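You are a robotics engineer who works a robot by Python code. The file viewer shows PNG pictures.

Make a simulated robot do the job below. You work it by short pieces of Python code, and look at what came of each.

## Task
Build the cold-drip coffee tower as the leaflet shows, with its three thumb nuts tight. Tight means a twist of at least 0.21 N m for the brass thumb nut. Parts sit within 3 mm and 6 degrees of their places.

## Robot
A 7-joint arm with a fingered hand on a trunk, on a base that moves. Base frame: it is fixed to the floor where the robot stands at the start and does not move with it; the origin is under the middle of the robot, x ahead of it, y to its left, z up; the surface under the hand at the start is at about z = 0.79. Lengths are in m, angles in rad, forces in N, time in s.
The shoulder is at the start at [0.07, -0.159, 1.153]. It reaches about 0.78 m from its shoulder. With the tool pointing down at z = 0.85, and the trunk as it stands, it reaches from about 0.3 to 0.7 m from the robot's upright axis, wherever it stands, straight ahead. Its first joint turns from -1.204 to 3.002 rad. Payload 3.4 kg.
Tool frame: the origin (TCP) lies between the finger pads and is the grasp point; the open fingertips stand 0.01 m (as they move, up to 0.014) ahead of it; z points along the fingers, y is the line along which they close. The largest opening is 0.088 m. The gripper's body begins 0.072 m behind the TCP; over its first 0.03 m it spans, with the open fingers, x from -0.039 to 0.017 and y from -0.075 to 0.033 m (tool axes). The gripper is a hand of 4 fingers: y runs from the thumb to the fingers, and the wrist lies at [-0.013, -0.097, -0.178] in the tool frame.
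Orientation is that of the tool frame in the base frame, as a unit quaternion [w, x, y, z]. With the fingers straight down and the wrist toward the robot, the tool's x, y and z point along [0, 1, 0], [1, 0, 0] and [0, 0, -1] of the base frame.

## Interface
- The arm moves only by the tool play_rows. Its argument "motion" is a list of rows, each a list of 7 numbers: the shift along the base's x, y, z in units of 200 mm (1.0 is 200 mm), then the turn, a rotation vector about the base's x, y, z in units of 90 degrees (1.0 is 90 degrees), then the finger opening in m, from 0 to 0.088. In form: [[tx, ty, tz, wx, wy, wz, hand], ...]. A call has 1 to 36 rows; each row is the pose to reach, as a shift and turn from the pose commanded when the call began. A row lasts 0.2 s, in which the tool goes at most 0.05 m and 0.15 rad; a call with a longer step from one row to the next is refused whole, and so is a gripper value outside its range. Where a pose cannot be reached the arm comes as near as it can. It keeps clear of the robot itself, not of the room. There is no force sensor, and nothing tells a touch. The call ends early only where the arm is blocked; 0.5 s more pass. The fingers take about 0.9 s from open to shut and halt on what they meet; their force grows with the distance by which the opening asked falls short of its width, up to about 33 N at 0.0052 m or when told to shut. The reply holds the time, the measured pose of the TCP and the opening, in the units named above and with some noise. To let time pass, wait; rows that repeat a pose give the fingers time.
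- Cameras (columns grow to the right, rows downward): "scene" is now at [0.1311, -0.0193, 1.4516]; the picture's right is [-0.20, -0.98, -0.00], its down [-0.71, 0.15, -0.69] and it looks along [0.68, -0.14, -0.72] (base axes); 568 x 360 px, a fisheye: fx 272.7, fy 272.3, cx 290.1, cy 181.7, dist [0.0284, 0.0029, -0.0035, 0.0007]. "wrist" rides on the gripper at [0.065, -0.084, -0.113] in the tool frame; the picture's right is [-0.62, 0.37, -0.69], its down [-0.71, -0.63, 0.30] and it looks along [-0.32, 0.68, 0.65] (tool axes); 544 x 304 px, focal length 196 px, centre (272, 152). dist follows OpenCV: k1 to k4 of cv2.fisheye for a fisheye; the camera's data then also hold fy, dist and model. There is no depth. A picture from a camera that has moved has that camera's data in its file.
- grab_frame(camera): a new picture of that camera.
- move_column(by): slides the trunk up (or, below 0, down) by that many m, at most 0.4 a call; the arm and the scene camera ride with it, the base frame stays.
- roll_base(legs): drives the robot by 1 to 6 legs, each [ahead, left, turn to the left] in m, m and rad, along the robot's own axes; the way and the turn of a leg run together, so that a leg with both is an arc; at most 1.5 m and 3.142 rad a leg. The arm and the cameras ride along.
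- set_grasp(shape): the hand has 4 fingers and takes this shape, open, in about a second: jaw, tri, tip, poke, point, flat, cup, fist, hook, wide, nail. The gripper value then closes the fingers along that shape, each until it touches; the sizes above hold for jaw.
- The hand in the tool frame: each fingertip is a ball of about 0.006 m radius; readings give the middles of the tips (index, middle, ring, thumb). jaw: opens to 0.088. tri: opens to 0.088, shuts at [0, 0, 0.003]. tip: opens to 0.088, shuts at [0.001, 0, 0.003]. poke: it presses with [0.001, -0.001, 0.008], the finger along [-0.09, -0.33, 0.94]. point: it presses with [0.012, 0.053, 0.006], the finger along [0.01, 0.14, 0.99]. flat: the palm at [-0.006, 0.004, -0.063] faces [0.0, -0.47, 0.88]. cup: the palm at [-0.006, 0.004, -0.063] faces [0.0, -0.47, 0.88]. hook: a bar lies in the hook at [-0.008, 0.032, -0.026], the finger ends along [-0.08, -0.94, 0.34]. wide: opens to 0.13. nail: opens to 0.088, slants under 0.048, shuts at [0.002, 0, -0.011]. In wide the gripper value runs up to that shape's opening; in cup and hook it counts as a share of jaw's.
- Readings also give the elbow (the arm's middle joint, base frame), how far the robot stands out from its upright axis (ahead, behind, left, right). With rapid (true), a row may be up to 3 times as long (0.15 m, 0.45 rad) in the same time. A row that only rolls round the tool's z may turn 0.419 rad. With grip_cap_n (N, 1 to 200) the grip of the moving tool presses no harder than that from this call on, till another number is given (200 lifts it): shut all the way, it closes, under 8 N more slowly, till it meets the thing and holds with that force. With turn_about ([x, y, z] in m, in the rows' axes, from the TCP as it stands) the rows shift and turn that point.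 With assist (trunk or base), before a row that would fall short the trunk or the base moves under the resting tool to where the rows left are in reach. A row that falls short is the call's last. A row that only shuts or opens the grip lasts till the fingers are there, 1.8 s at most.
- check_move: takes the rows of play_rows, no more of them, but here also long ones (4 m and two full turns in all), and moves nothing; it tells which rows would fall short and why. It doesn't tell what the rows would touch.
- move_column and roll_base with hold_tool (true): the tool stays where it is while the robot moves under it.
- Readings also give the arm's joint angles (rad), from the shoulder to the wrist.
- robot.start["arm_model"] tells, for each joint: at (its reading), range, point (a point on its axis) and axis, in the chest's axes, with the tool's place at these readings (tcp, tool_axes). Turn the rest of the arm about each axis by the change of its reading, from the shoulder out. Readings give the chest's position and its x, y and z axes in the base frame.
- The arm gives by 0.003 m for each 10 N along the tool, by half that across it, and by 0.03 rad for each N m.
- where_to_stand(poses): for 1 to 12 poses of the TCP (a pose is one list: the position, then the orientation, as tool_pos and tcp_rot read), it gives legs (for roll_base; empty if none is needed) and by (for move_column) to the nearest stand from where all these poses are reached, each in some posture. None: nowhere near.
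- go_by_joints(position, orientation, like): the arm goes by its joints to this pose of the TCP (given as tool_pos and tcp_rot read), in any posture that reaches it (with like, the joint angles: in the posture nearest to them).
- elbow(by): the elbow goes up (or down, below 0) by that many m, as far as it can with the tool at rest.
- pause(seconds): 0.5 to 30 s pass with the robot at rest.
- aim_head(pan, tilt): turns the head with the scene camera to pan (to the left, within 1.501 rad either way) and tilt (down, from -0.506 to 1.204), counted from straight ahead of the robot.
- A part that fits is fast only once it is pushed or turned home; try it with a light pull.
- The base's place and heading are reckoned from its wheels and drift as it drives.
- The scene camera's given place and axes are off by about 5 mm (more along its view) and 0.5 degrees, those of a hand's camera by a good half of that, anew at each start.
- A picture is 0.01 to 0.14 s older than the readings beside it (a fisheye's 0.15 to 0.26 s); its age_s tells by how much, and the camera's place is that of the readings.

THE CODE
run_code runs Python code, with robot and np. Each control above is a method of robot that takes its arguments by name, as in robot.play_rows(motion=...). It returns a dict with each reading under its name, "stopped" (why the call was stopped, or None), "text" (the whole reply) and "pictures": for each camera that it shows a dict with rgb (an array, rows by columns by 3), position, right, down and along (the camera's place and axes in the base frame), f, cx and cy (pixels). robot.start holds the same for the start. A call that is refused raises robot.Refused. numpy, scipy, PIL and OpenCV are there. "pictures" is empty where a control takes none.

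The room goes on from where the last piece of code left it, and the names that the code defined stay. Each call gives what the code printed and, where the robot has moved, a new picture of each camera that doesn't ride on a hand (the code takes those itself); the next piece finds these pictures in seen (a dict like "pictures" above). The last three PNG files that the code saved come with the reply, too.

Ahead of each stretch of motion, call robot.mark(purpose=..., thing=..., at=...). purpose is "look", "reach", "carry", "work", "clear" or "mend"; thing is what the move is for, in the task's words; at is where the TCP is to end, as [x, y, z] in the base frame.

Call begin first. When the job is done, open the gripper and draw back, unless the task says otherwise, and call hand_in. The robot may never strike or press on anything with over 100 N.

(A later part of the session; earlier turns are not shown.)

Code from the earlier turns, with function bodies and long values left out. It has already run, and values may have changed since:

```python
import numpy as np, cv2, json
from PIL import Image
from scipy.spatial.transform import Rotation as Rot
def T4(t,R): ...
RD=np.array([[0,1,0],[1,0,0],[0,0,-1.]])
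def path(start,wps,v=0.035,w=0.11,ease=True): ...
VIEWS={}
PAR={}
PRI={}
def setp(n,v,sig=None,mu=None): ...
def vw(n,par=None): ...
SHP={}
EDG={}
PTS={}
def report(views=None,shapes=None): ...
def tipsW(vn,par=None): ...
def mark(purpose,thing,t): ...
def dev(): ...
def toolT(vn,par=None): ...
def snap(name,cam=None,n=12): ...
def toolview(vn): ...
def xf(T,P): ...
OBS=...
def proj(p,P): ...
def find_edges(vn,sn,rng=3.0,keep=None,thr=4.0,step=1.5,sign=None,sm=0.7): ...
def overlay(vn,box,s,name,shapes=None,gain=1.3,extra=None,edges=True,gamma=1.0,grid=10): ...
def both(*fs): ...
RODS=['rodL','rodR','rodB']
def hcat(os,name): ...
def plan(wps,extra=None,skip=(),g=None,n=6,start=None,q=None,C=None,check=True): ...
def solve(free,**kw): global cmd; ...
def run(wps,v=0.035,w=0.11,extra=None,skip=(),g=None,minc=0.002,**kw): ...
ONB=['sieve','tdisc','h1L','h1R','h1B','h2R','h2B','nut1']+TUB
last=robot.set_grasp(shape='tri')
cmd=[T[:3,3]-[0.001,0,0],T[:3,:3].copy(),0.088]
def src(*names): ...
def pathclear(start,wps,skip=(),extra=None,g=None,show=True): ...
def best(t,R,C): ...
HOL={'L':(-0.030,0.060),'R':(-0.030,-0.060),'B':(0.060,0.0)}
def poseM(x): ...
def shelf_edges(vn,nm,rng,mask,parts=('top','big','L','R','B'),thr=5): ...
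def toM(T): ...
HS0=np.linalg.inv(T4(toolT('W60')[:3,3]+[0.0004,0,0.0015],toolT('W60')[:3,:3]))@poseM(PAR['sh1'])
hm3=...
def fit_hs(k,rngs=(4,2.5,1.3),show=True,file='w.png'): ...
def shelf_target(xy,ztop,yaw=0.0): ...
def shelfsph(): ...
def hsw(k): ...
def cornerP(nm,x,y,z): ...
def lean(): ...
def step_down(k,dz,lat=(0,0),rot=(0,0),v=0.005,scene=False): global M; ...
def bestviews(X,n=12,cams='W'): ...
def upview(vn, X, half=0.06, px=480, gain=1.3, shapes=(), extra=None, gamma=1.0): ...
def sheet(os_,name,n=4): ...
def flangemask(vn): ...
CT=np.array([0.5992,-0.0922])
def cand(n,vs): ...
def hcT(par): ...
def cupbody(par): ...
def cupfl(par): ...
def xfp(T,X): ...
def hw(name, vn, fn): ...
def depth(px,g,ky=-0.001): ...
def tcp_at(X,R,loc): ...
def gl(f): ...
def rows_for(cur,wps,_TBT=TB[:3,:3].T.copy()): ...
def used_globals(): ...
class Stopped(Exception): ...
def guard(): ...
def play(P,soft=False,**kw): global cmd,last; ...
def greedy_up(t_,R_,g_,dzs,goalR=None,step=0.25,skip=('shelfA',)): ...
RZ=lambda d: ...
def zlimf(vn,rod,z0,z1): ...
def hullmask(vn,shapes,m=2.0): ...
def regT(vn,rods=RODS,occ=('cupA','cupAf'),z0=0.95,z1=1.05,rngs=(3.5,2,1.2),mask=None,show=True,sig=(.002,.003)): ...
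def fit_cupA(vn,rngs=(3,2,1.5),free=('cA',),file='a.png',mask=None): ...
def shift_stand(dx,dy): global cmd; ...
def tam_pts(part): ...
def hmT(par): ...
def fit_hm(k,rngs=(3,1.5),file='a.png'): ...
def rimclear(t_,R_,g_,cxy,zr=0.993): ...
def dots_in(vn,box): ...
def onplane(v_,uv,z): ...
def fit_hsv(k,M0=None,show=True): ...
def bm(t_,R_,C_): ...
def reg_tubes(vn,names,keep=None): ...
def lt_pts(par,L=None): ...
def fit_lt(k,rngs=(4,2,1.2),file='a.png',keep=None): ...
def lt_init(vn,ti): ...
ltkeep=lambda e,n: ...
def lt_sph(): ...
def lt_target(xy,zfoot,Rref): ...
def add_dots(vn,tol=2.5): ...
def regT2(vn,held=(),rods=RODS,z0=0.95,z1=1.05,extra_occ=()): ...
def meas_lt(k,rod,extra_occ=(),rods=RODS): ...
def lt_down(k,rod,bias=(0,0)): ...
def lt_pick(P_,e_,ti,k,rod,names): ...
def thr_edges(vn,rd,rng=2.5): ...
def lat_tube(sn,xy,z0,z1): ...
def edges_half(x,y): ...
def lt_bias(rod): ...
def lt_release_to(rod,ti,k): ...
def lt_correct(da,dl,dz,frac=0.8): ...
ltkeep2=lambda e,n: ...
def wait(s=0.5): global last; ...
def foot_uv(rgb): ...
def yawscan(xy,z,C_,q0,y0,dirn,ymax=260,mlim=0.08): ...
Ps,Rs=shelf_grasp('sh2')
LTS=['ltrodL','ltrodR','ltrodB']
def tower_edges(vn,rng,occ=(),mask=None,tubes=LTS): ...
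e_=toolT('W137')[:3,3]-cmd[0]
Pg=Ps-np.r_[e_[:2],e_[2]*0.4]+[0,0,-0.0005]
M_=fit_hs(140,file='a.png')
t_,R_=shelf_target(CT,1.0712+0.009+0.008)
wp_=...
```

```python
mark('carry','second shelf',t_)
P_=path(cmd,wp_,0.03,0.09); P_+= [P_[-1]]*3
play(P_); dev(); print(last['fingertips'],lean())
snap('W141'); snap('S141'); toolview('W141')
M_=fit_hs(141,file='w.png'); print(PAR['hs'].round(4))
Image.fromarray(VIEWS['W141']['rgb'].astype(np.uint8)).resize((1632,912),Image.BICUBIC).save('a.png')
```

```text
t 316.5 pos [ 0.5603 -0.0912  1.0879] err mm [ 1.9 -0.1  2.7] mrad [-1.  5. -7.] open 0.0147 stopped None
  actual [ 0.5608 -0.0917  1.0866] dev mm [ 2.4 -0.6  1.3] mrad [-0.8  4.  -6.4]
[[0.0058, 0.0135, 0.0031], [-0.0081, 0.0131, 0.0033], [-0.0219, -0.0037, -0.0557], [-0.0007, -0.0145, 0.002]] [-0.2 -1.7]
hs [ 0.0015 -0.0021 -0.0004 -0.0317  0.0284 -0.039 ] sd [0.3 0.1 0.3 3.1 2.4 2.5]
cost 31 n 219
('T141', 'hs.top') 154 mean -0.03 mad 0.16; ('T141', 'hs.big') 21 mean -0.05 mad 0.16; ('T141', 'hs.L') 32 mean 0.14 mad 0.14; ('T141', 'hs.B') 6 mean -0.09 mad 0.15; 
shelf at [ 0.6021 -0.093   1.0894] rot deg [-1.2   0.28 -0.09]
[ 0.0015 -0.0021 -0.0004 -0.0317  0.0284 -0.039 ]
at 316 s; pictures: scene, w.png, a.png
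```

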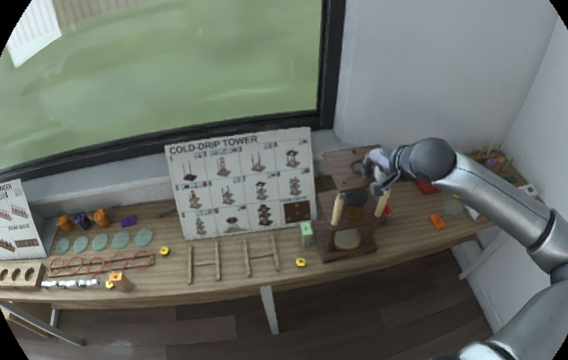

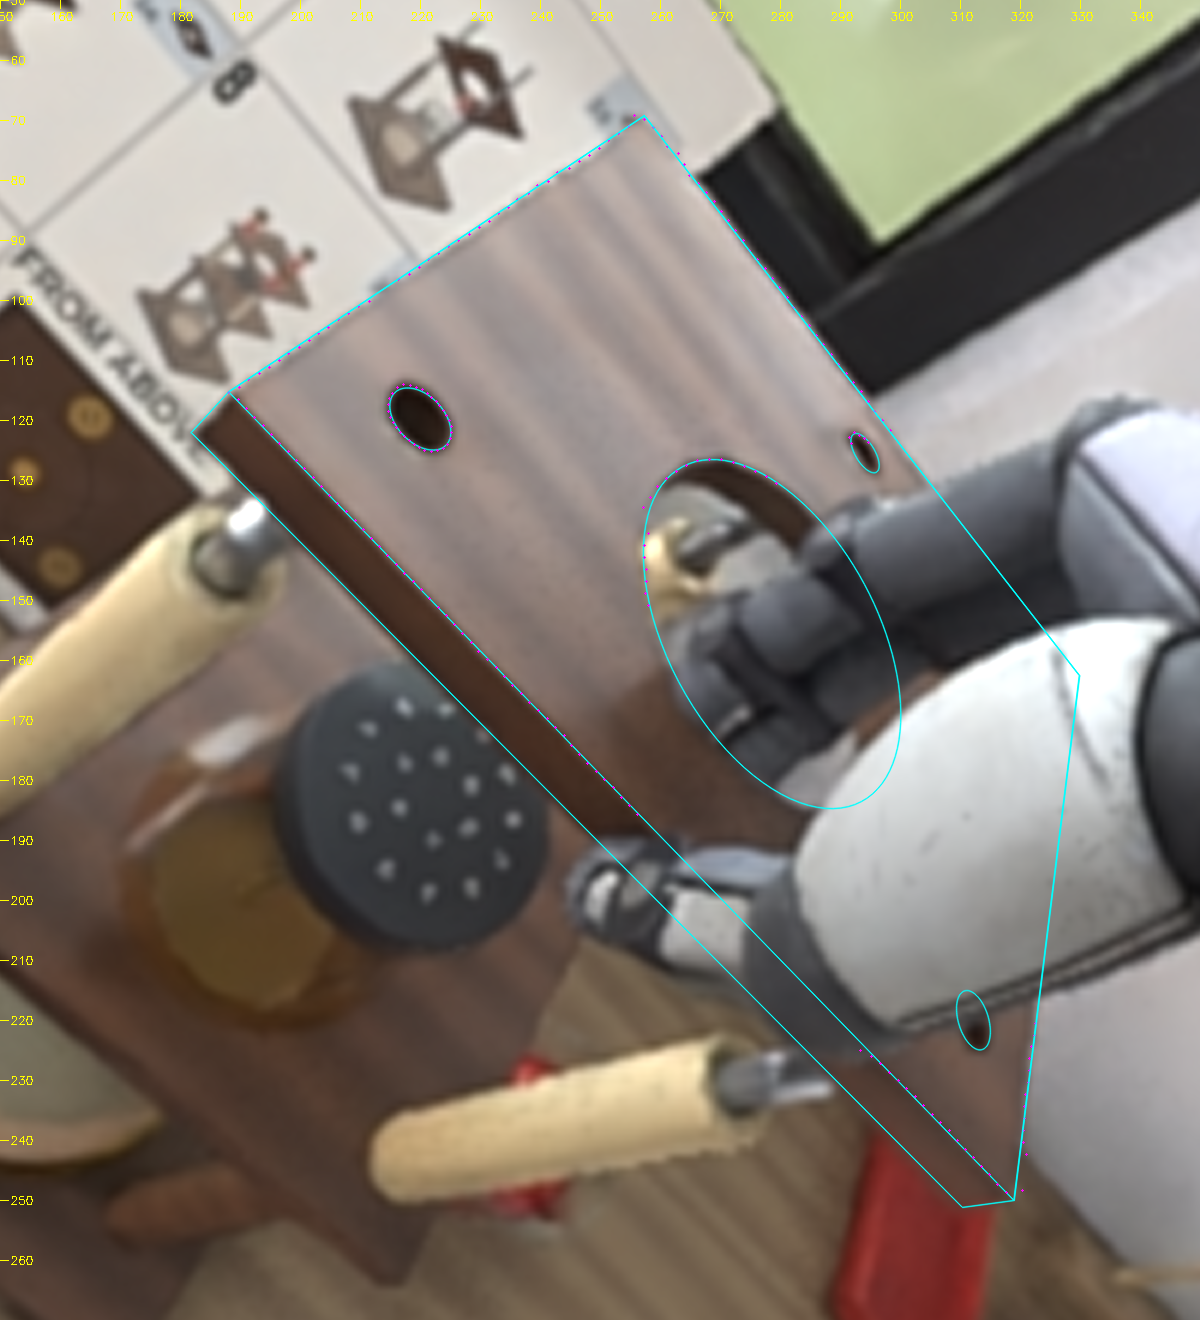

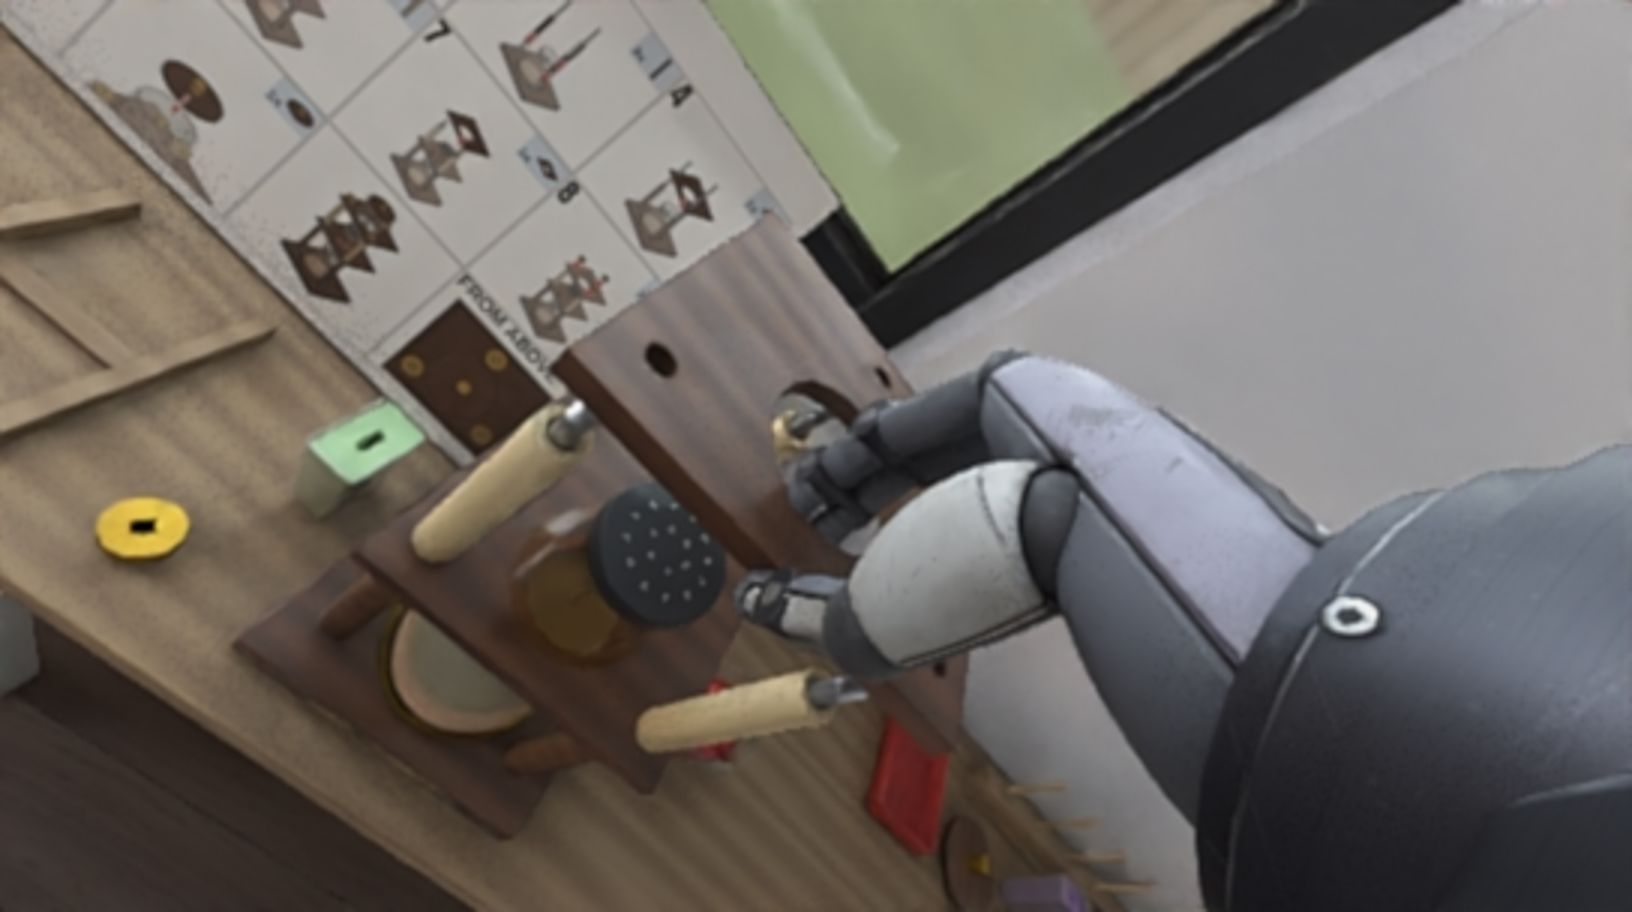

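```python
def reg_shelf2(k,file='w.png',rngs=(3,2,1.2)):
    vn='W%d'%k; hw_=hsw(k); setp('n_'+vn,PAR['n_'+vn],[.002]*3+[.002]*3,mu=[0]*6)
    m_=both(hm3,hullmask(vn,['hw%d.box'%k],2))
    for rng in rngs:
        nd=tower_edges(vn,rng,occ=['hw%d.box'%k],mask=m_)
        uvd={q:PTS[q] for q in list(PTS) if q[0]==vn and q[1].startswith('dotA')}
        for q,(u,s) in uvd.items():
            if not m_(np.array([u]),None)[0]: PTS.pop(q)
        solve(['n_'+vn],views=[vn],show=False)
    report(views=[vn]); print('dots',nd,'n',(PAR['n_'+vn]*1000).round(1),'tool-cmd',((toolT(vn)[:3,3]-VIEWS[vn]['cmd'][0])*1000).round(1))
    M=toolT(vn)@HS0@poseM(PAR['hs']); print('shelf at',M[:3,3].round(4),'rot deg',np.degrees(toM(M)[3:]).round(2))
    for k_,h in HOL.items(): print(k_,'underside hole - rod tip mm',((xf(M,[*h,-0.009])-np.r_[PAR['rod'+k_][:2],1.0712])*1000).round(1))
    if file: overlay(vn,(110,60,340,280),6,file,shapes=LTS+RODS+['sw.box','svA']+hw_,gain=1.3)
    return M
M_=reg_shelf2(141)
s_=proj(vw('S141'),np.r_[CT,1.05]).astype(int)
overlay('S141',(s_[0]-50,s_[1]-45,s_[0]+50,s_[1]+75),12,'s.png',shapes=LTS+RODS+['sw.box']+hsw(141),gain=1.4);
```

```text
('W141', 'ltrodL') 87 mean -0.05 mad 0.21; ('W141', 'ltrodR') 95 mean 0.12 mad 0.21; ('W141', 'ltrodB') 3 mean -0.65 mad 0.65; ('W141', 'sw.box') 108 mean -0.18 mad 0.30; 
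dots 18 n [ 1.8  1.   1.9  5.9 -3.3 -1.7] tool-cmd [ 4.4 -2.1  1.1]
shelf at [ 0.604  -0.0942  1.0892] rot deg [-1.06  0.24  0.28]
L underside hole - rod tip mm [ 4.2 -2.6  8. ]
R underside hole - rod tip mm [ 4.8 -2.2 10.2]
B underside hole - rod tip mm [ 5.  -1.9  8.7]
at 316 s; pictures: w.png, s.png
```

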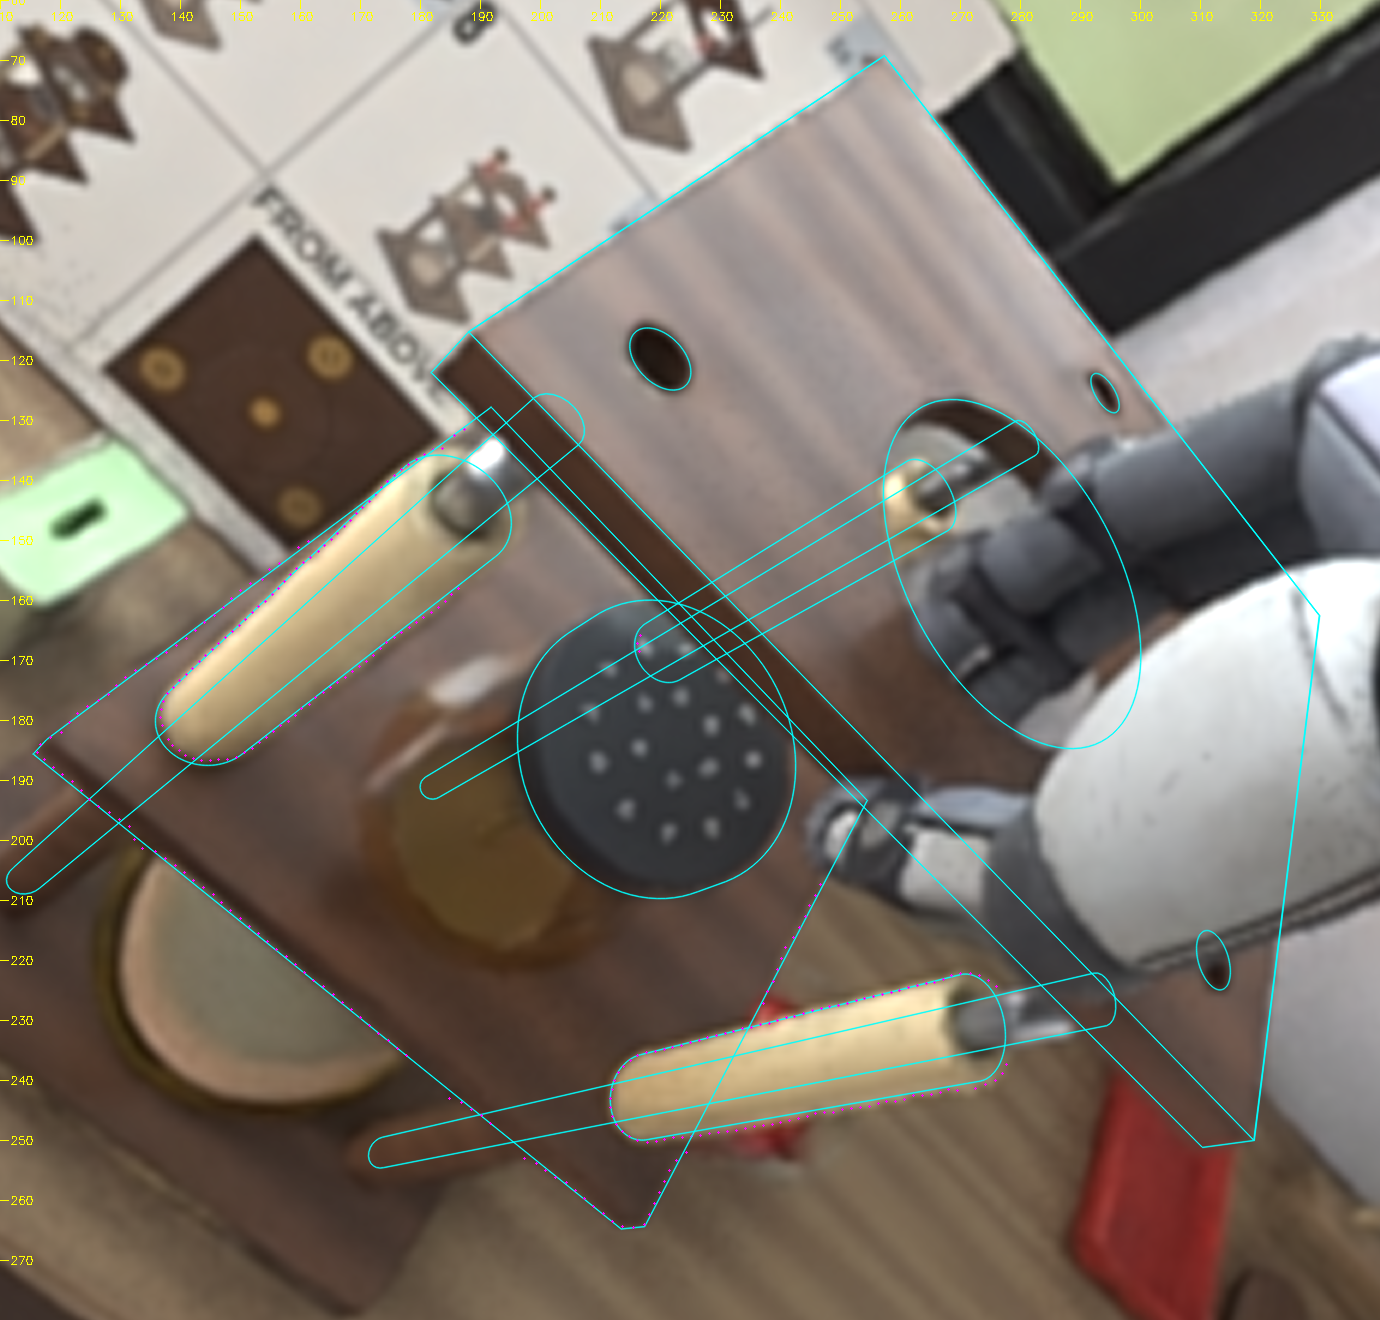

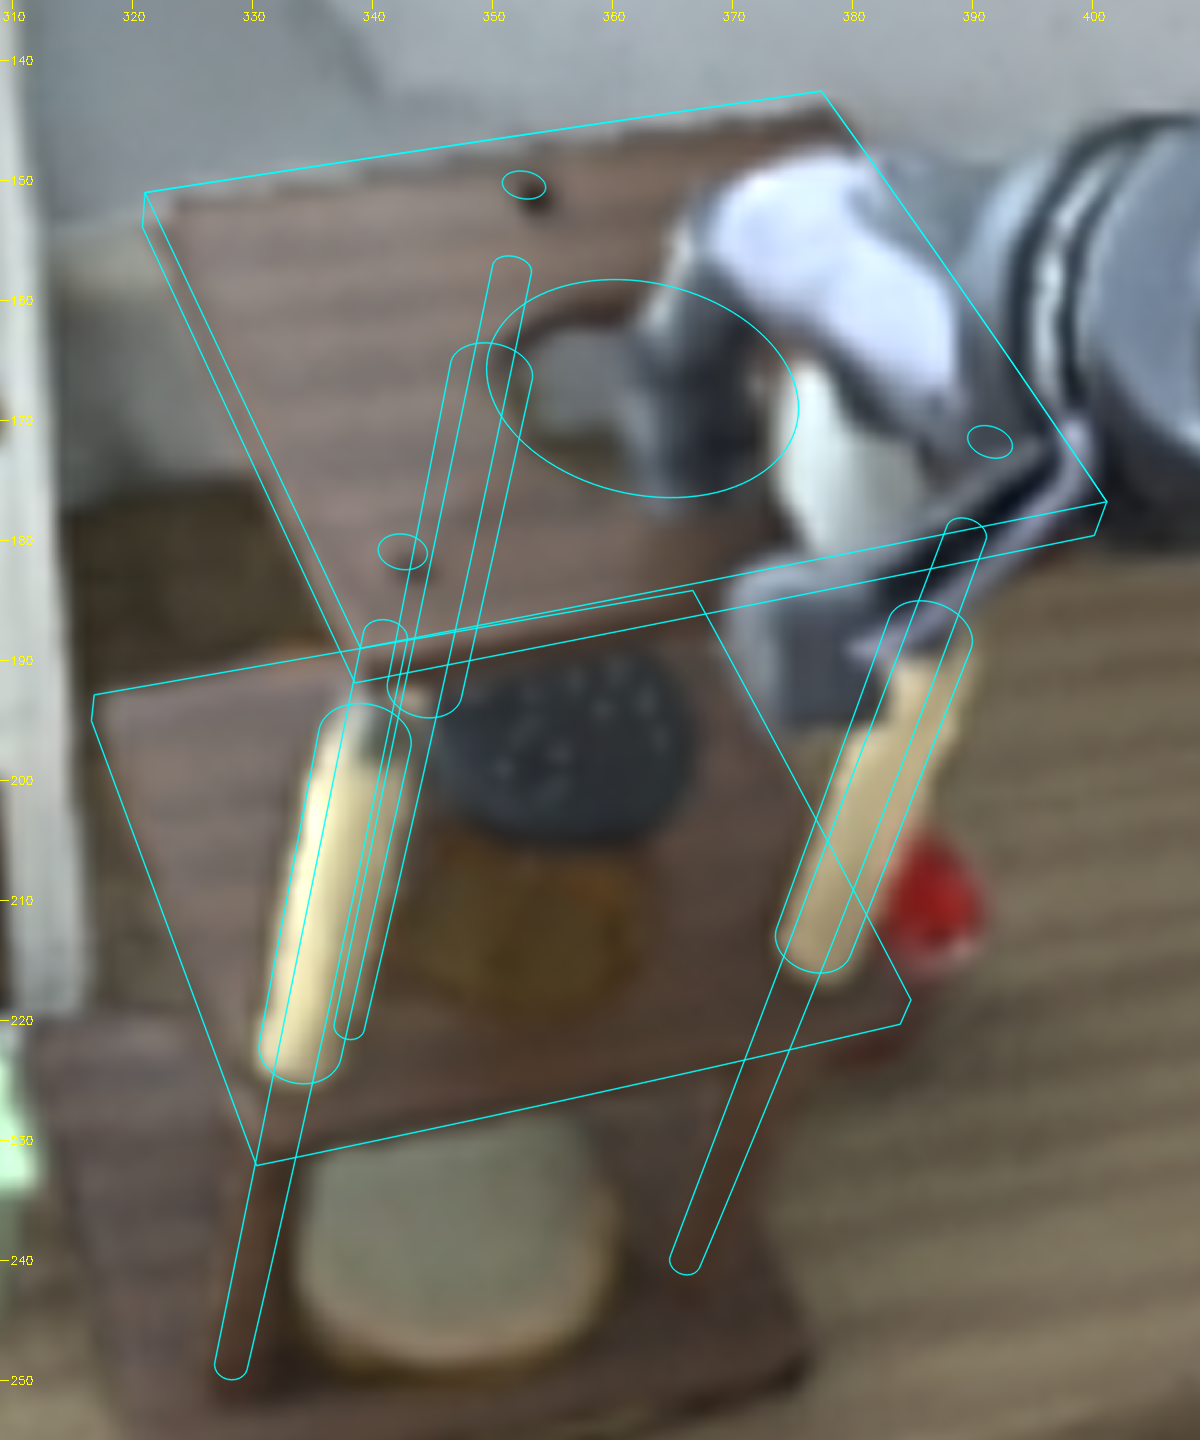

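```python
def reg_shelf2s(k,file='s.png',rngs=(2.5,1.5,1.0)):
    vn,sn='W%d'%k,'S%d'%k; hw_=hsw(k); setp('n_'+sn,PAR['n_'+sn],[.002]*3+[.004]*3,mu=[0]*6)
    v_=vw(sn)
    for rng in rngs:
        v_=vw(sn); M=toolT(vn)@HS0@poseM(PAR['hs'])
        hm_=hullmask(sn,['hw%d.box'%k],1.5)
        uc=proj(v_,xf(M,[0,0,0])); uR=proj(v_,np.r_[PAR['rodR'][:2],1.01])
        find_edges(sn,'ltrodL',rng,sign=(-1,-0.8,-0.3),thr=8,keep=both(hm_,lambda e,n:n[:,1]>-0.5),step=1.0)
        find_edges(sn,'ltrodR',rng,sign=(-1,-0.8,-0.3),thr=8,keep=lambda e,n:(e[:,1]>uR[1])&(n[:,1]>-0.5),step=1.0)
        find_edges(sn,'svA',rng,sign=(1,0.7,0.3),thr=4,keep=both(hm_,hullmask(sn,['ltrodL'],2)),step=1.0)
        find_edges(sn,'hw%d.top'%k,rng,thr=5,keep=lambda e,n:(e[:,0]<uc[0]+8)&(n[:,1]<0.5),step=1.0)
        for h_ in 'LB':
            u=proj(v_,xf(M,[*HOL[h_],0])); 
        solve(['n_'+vn,'n_'+sn],views=[vn,sn],show=False)
    report(views=[vn,sn]); print('n',(PAR['n_'+vn]*1000).round(1),(PAR['n_'+sn]*1000).round(1),'tool-cmd',((toolT(vn)[:3,3]-VIEWS[vn]['cmd'][0])*1000).round(1))
    M=toolT(vn)@HS0@poseM(PAR['hs']); print('shelf at',M[:3,3].round(4),'rot deg',np.degrees(toM(M)[3:]).round(2))
    for k_,h in HOL.items(): print(k_,'underside hole - rod tip mm',((xf(M,[*h,-0.009])-np.r_[PAR['rod'+k_][:2],1.0712])*1000).round(1))
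    s_=proj(vw(sn),np.r_[CT,1.05]).astype(int)
    if file: overlay(sn,(s_[0]-50,s_[1]-45,s_[0]+50,s_[1]+75),12,file,shapes=LTS+RODS+['sw.box','svA']+hw_,gain=1.4)
    return M
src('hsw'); print(SHP['hw141.top'][0])
M_=reg_shelf2s(141)
```

```text
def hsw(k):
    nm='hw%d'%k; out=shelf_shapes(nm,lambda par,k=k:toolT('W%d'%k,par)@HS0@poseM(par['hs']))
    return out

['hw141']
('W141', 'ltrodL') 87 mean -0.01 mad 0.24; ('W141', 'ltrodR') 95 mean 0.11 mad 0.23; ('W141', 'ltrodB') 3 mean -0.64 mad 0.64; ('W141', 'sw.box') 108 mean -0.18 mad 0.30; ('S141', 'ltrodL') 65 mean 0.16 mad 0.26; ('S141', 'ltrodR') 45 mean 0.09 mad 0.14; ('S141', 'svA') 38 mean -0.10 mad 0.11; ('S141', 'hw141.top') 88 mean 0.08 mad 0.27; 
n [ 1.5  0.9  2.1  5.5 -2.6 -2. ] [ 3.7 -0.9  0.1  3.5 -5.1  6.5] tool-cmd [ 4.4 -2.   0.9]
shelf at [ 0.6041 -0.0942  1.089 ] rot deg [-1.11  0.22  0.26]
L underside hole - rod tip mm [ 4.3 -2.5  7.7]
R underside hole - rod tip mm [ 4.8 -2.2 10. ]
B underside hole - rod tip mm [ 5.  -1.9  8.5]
at 316 s; pictures: s.png
```

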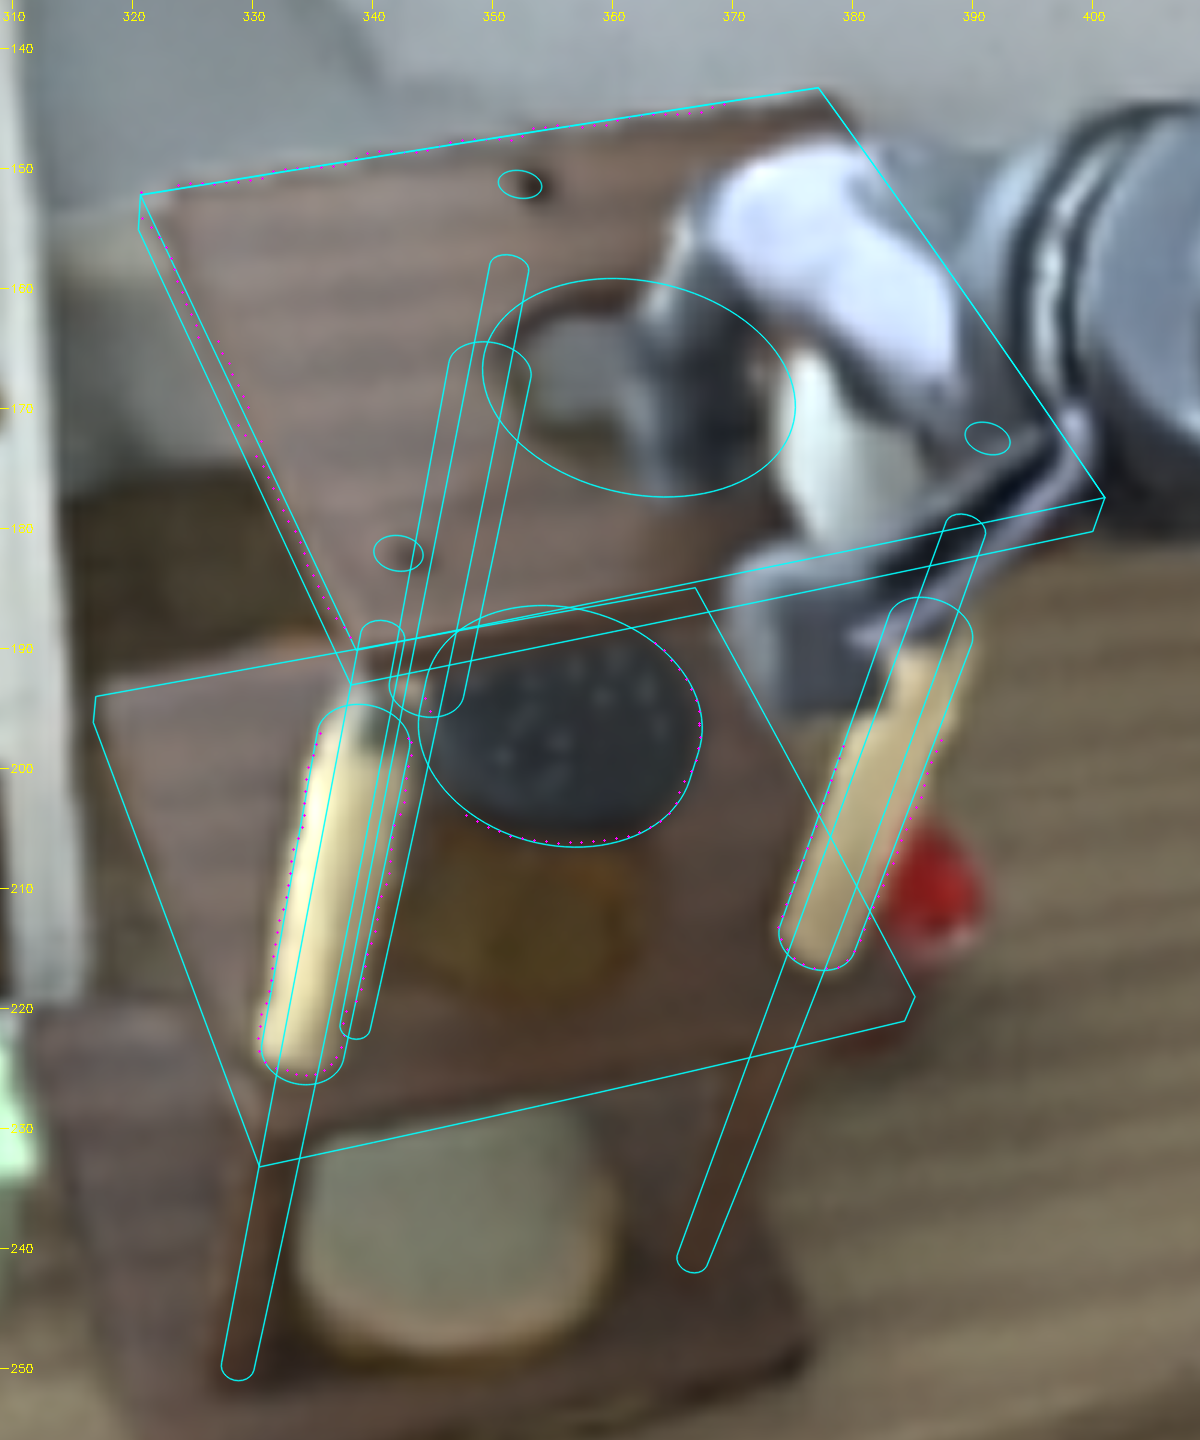

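```python
os_=[]
for rd in RODS:
    u=proj(vw('W141'),np.r_[PAR[rd][:2],1.052]).astype(int)
    a_=overlay('W141',(u[0]-20,u[1]-17,u[0]+20,u[1]+17),16,None,shapes=[rd],gain=1.2,grid=5)
    b_=overlay('W141',(u[0]-20,u[1]-17,u[0]+20,u[1]+17),16,None,shapes=[],gain=1.2,grid=5)
    os_.append(np.vstack([a_,b_]))
hcat(os_,'w.png'); print(vw('W141')['position'],vw('S141')['position']); print([PAR[r] for r in RODS],[PAR[t] for t in LTS]); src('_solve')
```

```text
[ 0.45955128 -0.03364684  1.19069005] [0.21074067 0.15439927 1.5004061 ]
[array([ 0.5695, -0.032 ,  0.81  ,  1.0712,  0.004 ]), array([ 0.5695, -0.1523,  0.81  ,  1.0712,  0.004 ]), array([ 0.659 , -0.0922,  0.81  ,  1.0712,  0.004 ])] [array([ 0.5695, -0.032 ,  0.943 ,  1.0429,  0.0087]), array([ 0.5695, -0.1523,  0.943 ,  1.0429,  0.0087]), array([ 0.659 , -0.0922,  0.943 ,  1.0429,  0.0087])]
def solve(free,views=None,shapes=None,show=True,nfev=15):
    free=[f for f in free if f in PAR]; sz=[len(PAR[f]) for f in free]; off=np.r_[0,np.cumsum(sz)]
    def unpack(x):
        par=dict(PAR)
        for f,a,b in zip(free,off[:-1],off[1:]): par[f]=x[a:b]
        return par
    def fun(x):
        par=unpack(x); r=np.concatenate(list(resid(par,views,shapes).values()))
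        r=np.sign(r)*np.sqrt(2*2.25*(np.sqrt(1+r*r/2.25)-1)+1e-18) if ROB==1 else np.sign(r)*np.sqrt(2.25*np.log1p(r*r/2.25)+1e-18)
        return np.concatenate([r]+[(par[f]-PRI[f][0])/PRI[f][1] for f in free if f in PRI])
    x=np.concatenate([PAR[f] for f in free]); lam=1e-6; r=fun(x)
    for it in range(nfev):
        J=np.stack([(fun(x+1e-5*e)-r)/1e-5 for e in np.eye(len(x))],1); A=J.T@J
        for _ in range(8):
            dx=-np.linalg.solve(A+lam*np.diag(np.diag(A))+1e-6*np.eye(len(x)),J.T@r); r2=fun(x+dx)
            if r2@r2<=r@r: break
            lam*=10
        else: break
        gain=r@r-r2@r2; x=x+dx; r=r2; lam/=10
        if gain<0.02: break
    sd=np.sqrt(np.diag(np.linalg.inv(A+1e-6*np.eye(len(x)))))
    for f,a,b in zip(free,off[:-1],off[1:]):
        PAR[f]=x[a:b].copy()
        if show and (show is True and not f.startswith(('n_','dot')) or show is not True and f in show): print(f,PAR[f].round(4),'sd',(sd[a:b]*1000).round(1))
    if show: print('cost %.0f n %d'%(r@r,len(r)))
at 316 s; pictures: w.png
```

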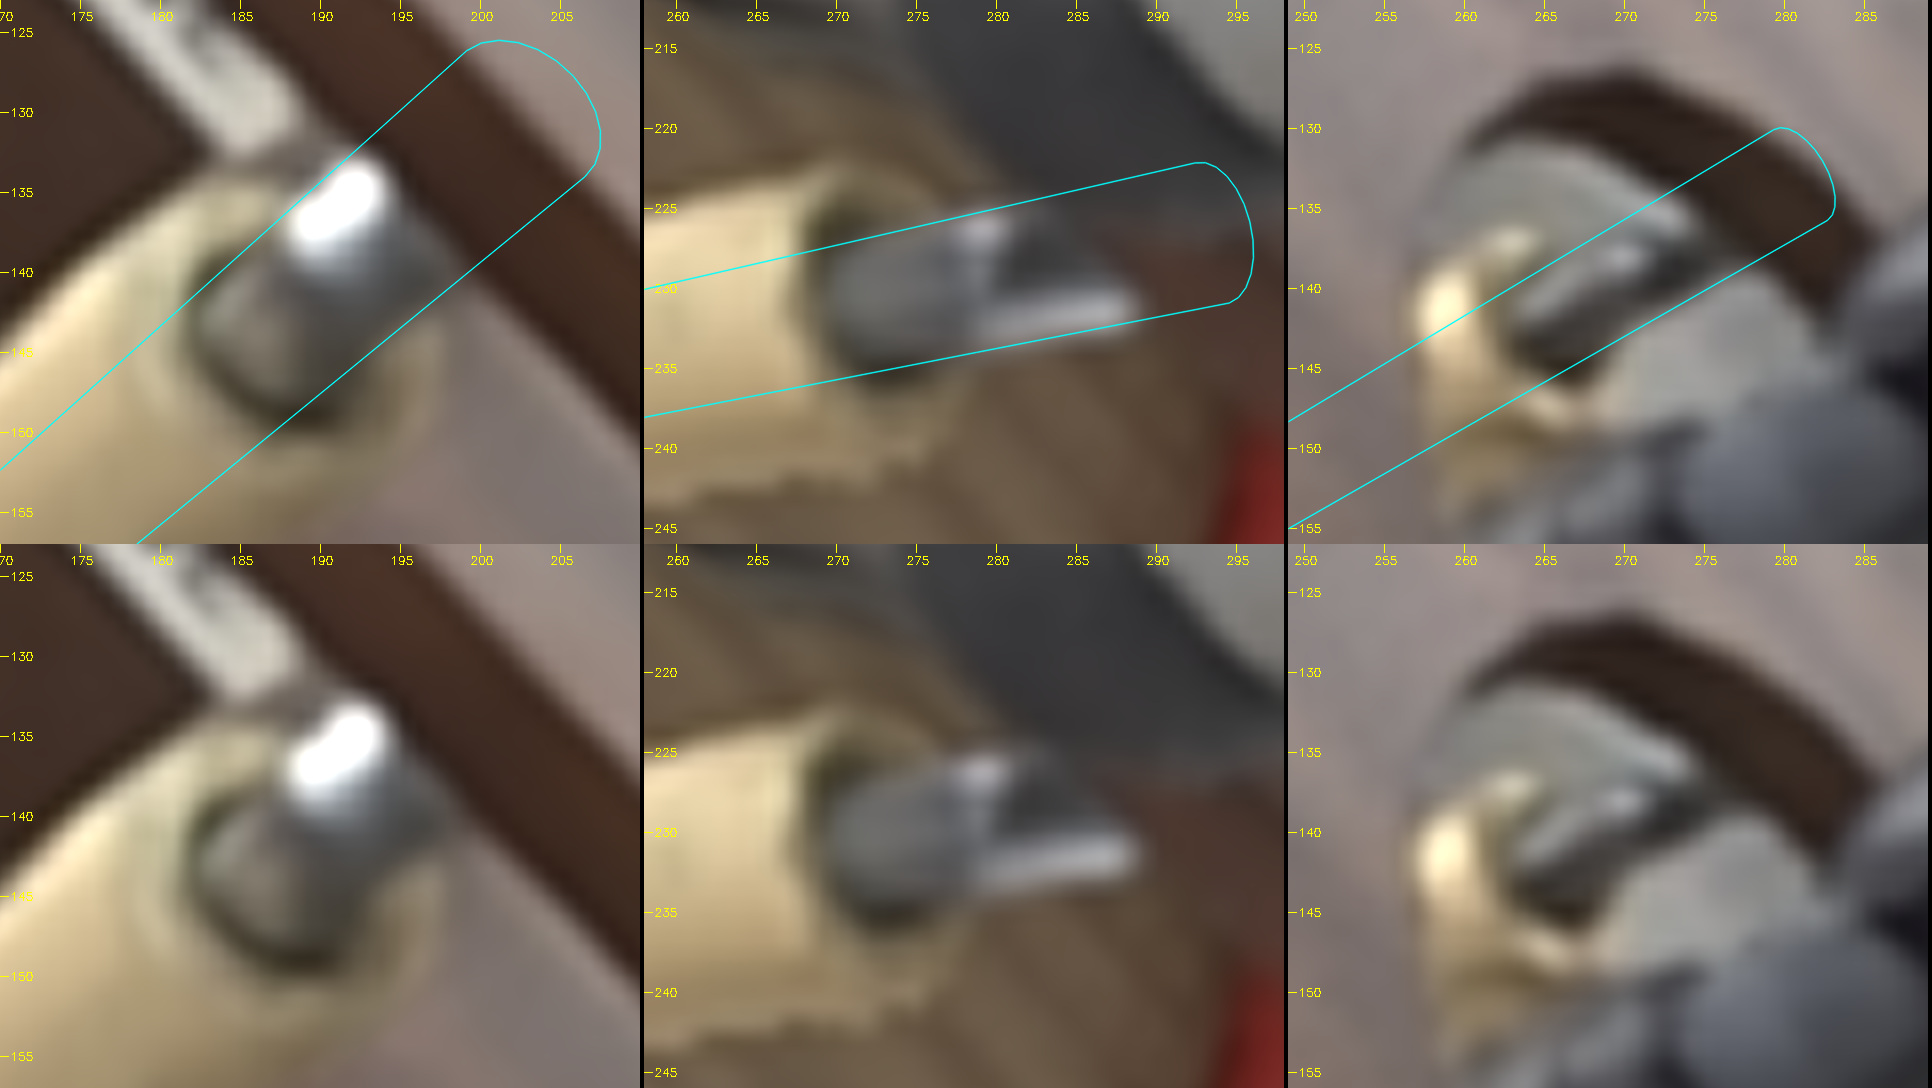

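```python
def corr_to(Mest,Mdes):
    T_=Mdes@np.linalg.inv(Mest)@T4(cmd[0],cmd[1]); return T_[:3,3],T_[:3,:3]
Md_=T4(np.r_[0.5993,-0.0920,1.0712+0.009+0.003],np.eye(3))
t_,R_=corr_to(M_,Md_); print(t_,(t_-cmd[0])*1000)
P_=path(cmd,[(t_,R_,0.0)],0.004,0.02); P_+=[P_[-1]]*2
play(P_); dev(); print(last['fingertips'],lean())
snap('W142'); snap('S142'); toolview('W142'); fit_hs(142,file=None,show=False); print(PAR['hs'].round(4))
M_=reg_shelf2(142); M_=reg_shelf2s(142)
```

```text
[ 0.55363426 -0.08865672  1.07936923] [-4.73283782  2.45592167 -5.8725236 ]
t 317.8 pos [ 0.5564 -0.0874  1.0811] err mm [2.8 1.2 1.7] mrad [-2. -2.  1.] open 0.0144 stopped None
  actual [ 0.555  -0.0885  1.0805] dev mm [1.4 0.2 1.2] mrad [-2.  -2.  -1.1]
[[0.0058, 0.0135, 0.0031], [-0.0069, 0.0136, 0.0027], [-0.0219, -0.0037, -0.0557], [-0.0007, -0.0145, 0.002]] [-0.3 -1.8]
shelf at [ 0.5966 -0.0896  1.0834] rot deg [-0.16 -0.36  0.09]
[ 0.0019 -0.002  -0.0008 -0.0316  0.0271 -0.0365]
('W142', 'ltrodL') 89 mean 0.09 mad 0.26; ('W142', 'ltrodR') 91 mean 0.08 mad 0.29; ('W142', 'sw.box') 103 mean -0.14 mad 0.27; 
dots 15 n [ 1.9  1.   2.1  4.4 -3.9 -1.8] tool-cmd [ 3.3 -1.5  0.8]
shelf at [ 0.5985 -0.0911  1.083 ] rot deg [-0.04 -0.33  0.42]
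L underside hole - rod tip mm [-1.4  0.7  2.6]
R underside hole - rod tip mm [-0.5  1.   2.6]
B underside hole - rod tip mm [-0.4  1.5  3.1]
('W142', 'ltrodL') 89 mean 0.01 mad 0.24; ('W142', 'ltrodR') 91 mean 0.06 mad 0.19; ('W142', 'sw.box') 103 mean -0.09 mad 0.15; ('S142', 'ltrodL') 63 mean 0.13 mad 0.20; ('S142', 'ltrodR') 41 mean -0.00 mad 0.08; ('S142', 'svA') 28 mean -0.16 mad 0.30; ('S142', 'hw142.top') 88 mean -0.04 mad 0.25; 
n [ 1.2 -0.2  2.5  0.1 -2.7 -5.7] [ 0.9 -1.5 -0.3  0.4 -2.8 -1.7] tool-cmd [ 3.7 -1.   0.5]
shelf at [ 0.599  -0.0906  1.0825] rot deg [-0.32 -0.16  0.34]
L underside hole - rod tip mm [-0.9  1.1  1.9]
R underside hole - rod tip mm [-0.2  1.4  2.6]
B underside hole - rod tip mm [-0.   1.9  2.5]
at 318 s; pictures: scene, w.png, s.png
```

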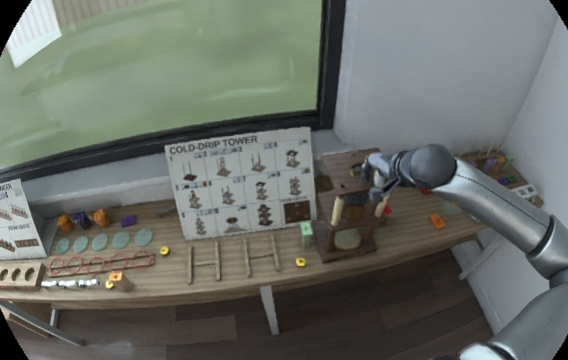

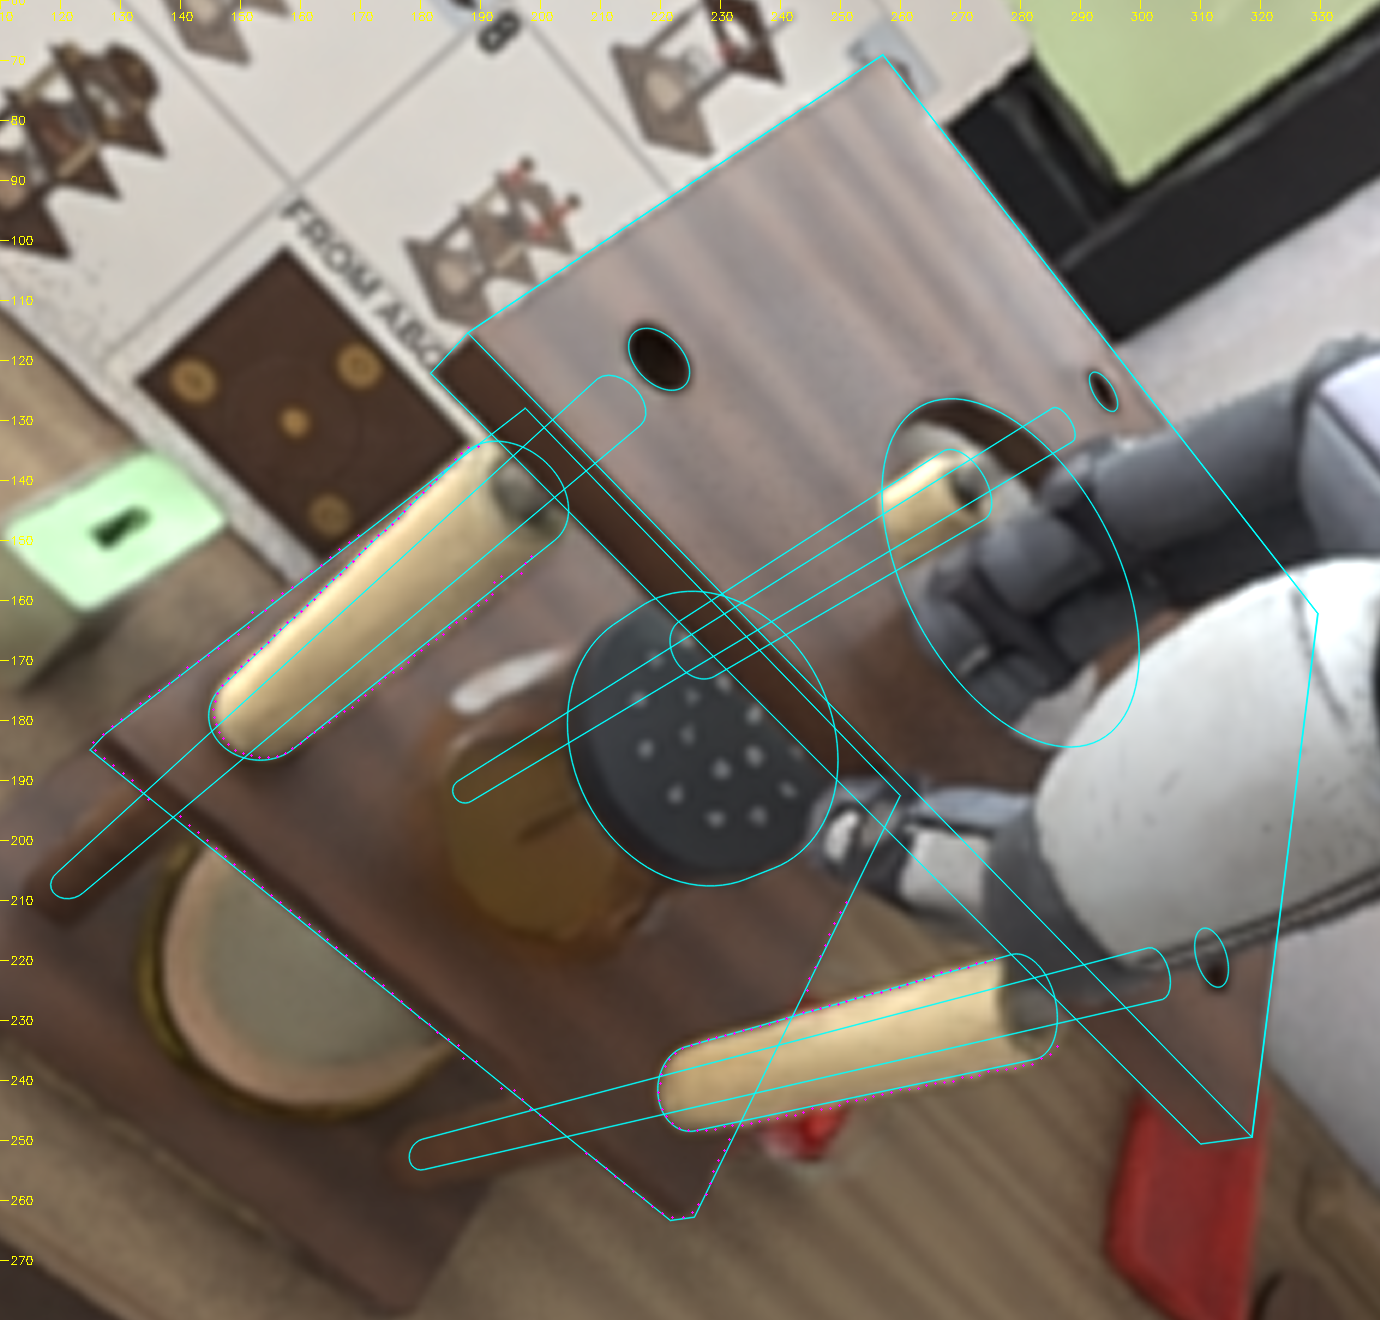

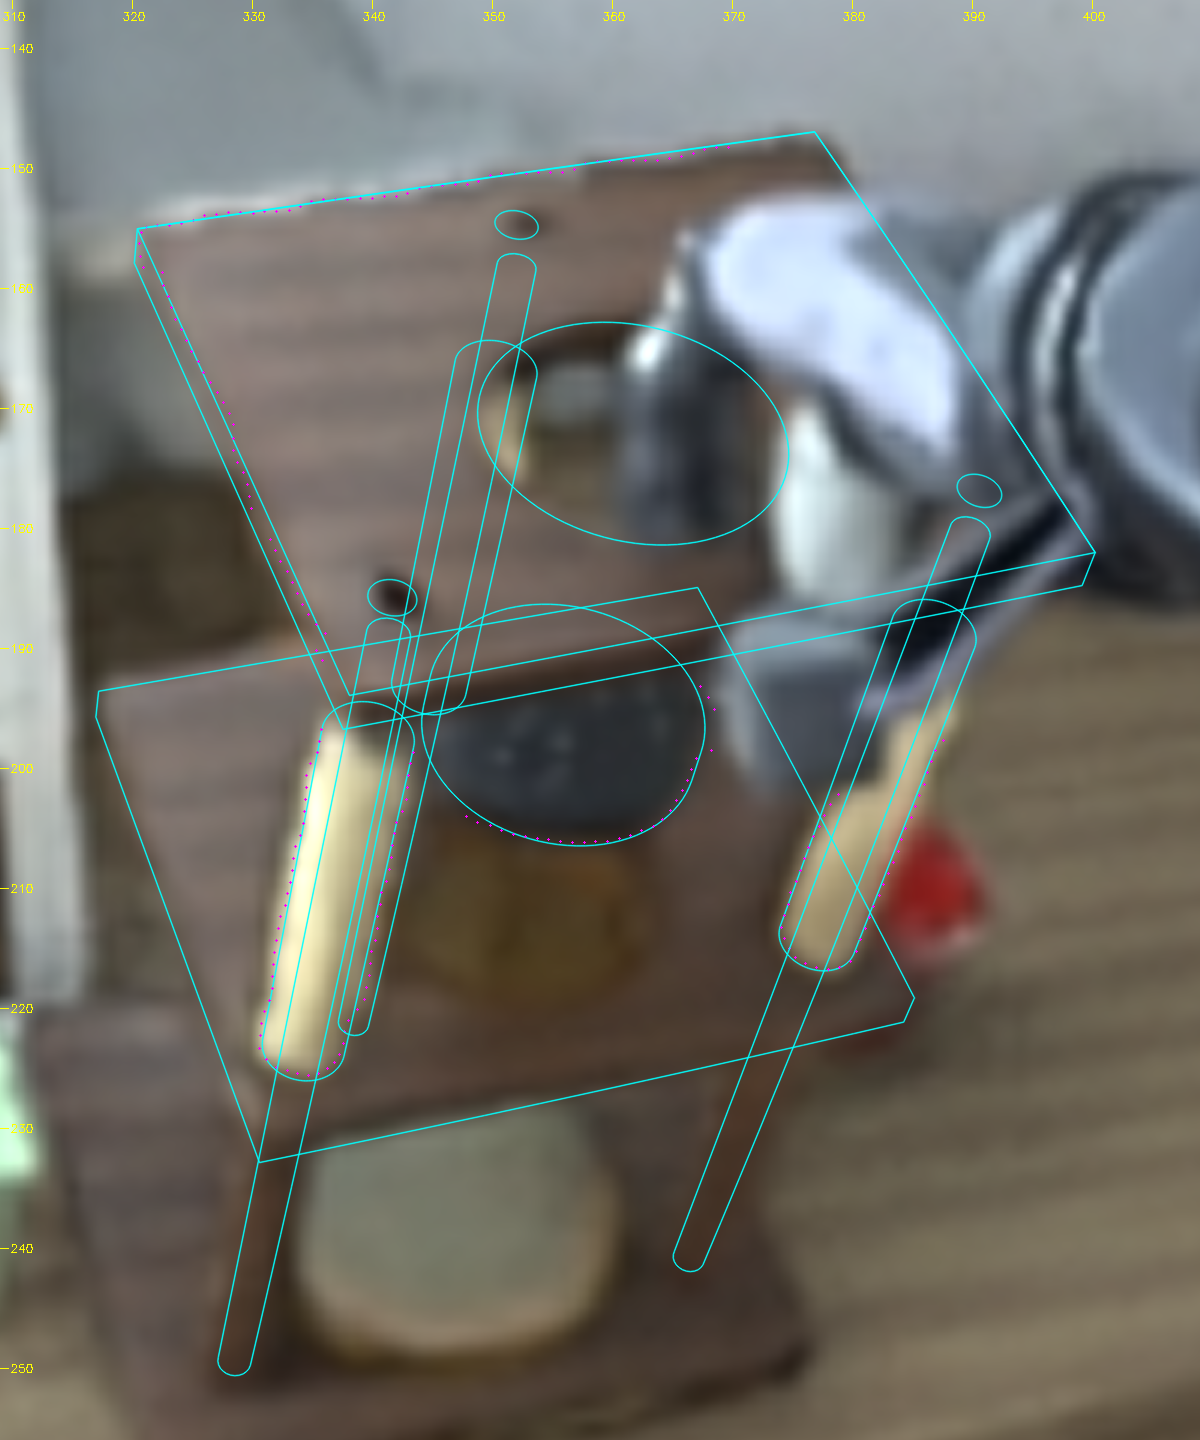

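```python
Me_=T4(np.r_[0.5986,-0.0913,1.0827],Rot.from_rotvec(np.radians([-0.2,-0.25,0.35])).as_matrix())
t1_,R_=corr_to(Me_,T4(np.r_[0.5993,-0.0922,1.0817],np.eye(3)))
t2_=t1_-[0,0,0.008]
P_=[(t1_,R_,0.0)]+path((t1_,R_,0.0),[(t2_,R_,0.0)],0.003,0.02); P_+=[P_[-1]]
play(P_); dev(); print(last['fingertips'],lean())
snap('W143'); snap('S143'); toolview('W143'); fit_hs(143,file=None,show=False); print(PAR['hs'].round(4))
M_=reg_shelf2(143)
```

```text
t 319.2 pos [ 0.5545 -0.0883  1.0766] err mm [0.2 1.  6. ] mrad [-0. -7.  0.] open 0.0145 stopped None
  actual [ 0.5543 -0.0888  1.0753] dev mm [-0.   0.5  4.7] mrad [-0.3 -6.8 -1.5]
[[0.0058, 0.0123, 0.0032], [-0.0098, 0.0133, 0.003], [-0.0219, -0.0037, -0.0557], [-0.0036, -0.0136, 0.0014]] [-1.1 -0.9]
shelf at [ 0.5932 -0.0893  1.0809] rot deg [-1.2  -2.97  1.09]
[-0.0007 -0.0008  0.002  -0.0553 -0.0171 -0.0114]
('W143', 'ltrodL') 81 mean 0.01 mad 0.27; ('W143', 'ltrodR') 86 mean -0.01 mad 0.28; ('W143', 'sw.box') 95 mean -0.16 mad 0.29; 
dots 10 n [ 2.1  0.2  1.9  4.3 -2.8 -2.2] tool-cmd [ 2.2 -0.9  5. ]
shelf at [ 0.5954 -0.0904  1.0812] rot deg [-1.13 -2.98  1.41]
L underside hole - rod tip mm [-5.   0.7 -1.7]
R underside hole - rod tip mm [-2.1  1.   0.7]
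B underside hole - rod tip mm [-3.2  3.1  4.1]
at 319 s; pictures: scene, w.png
```

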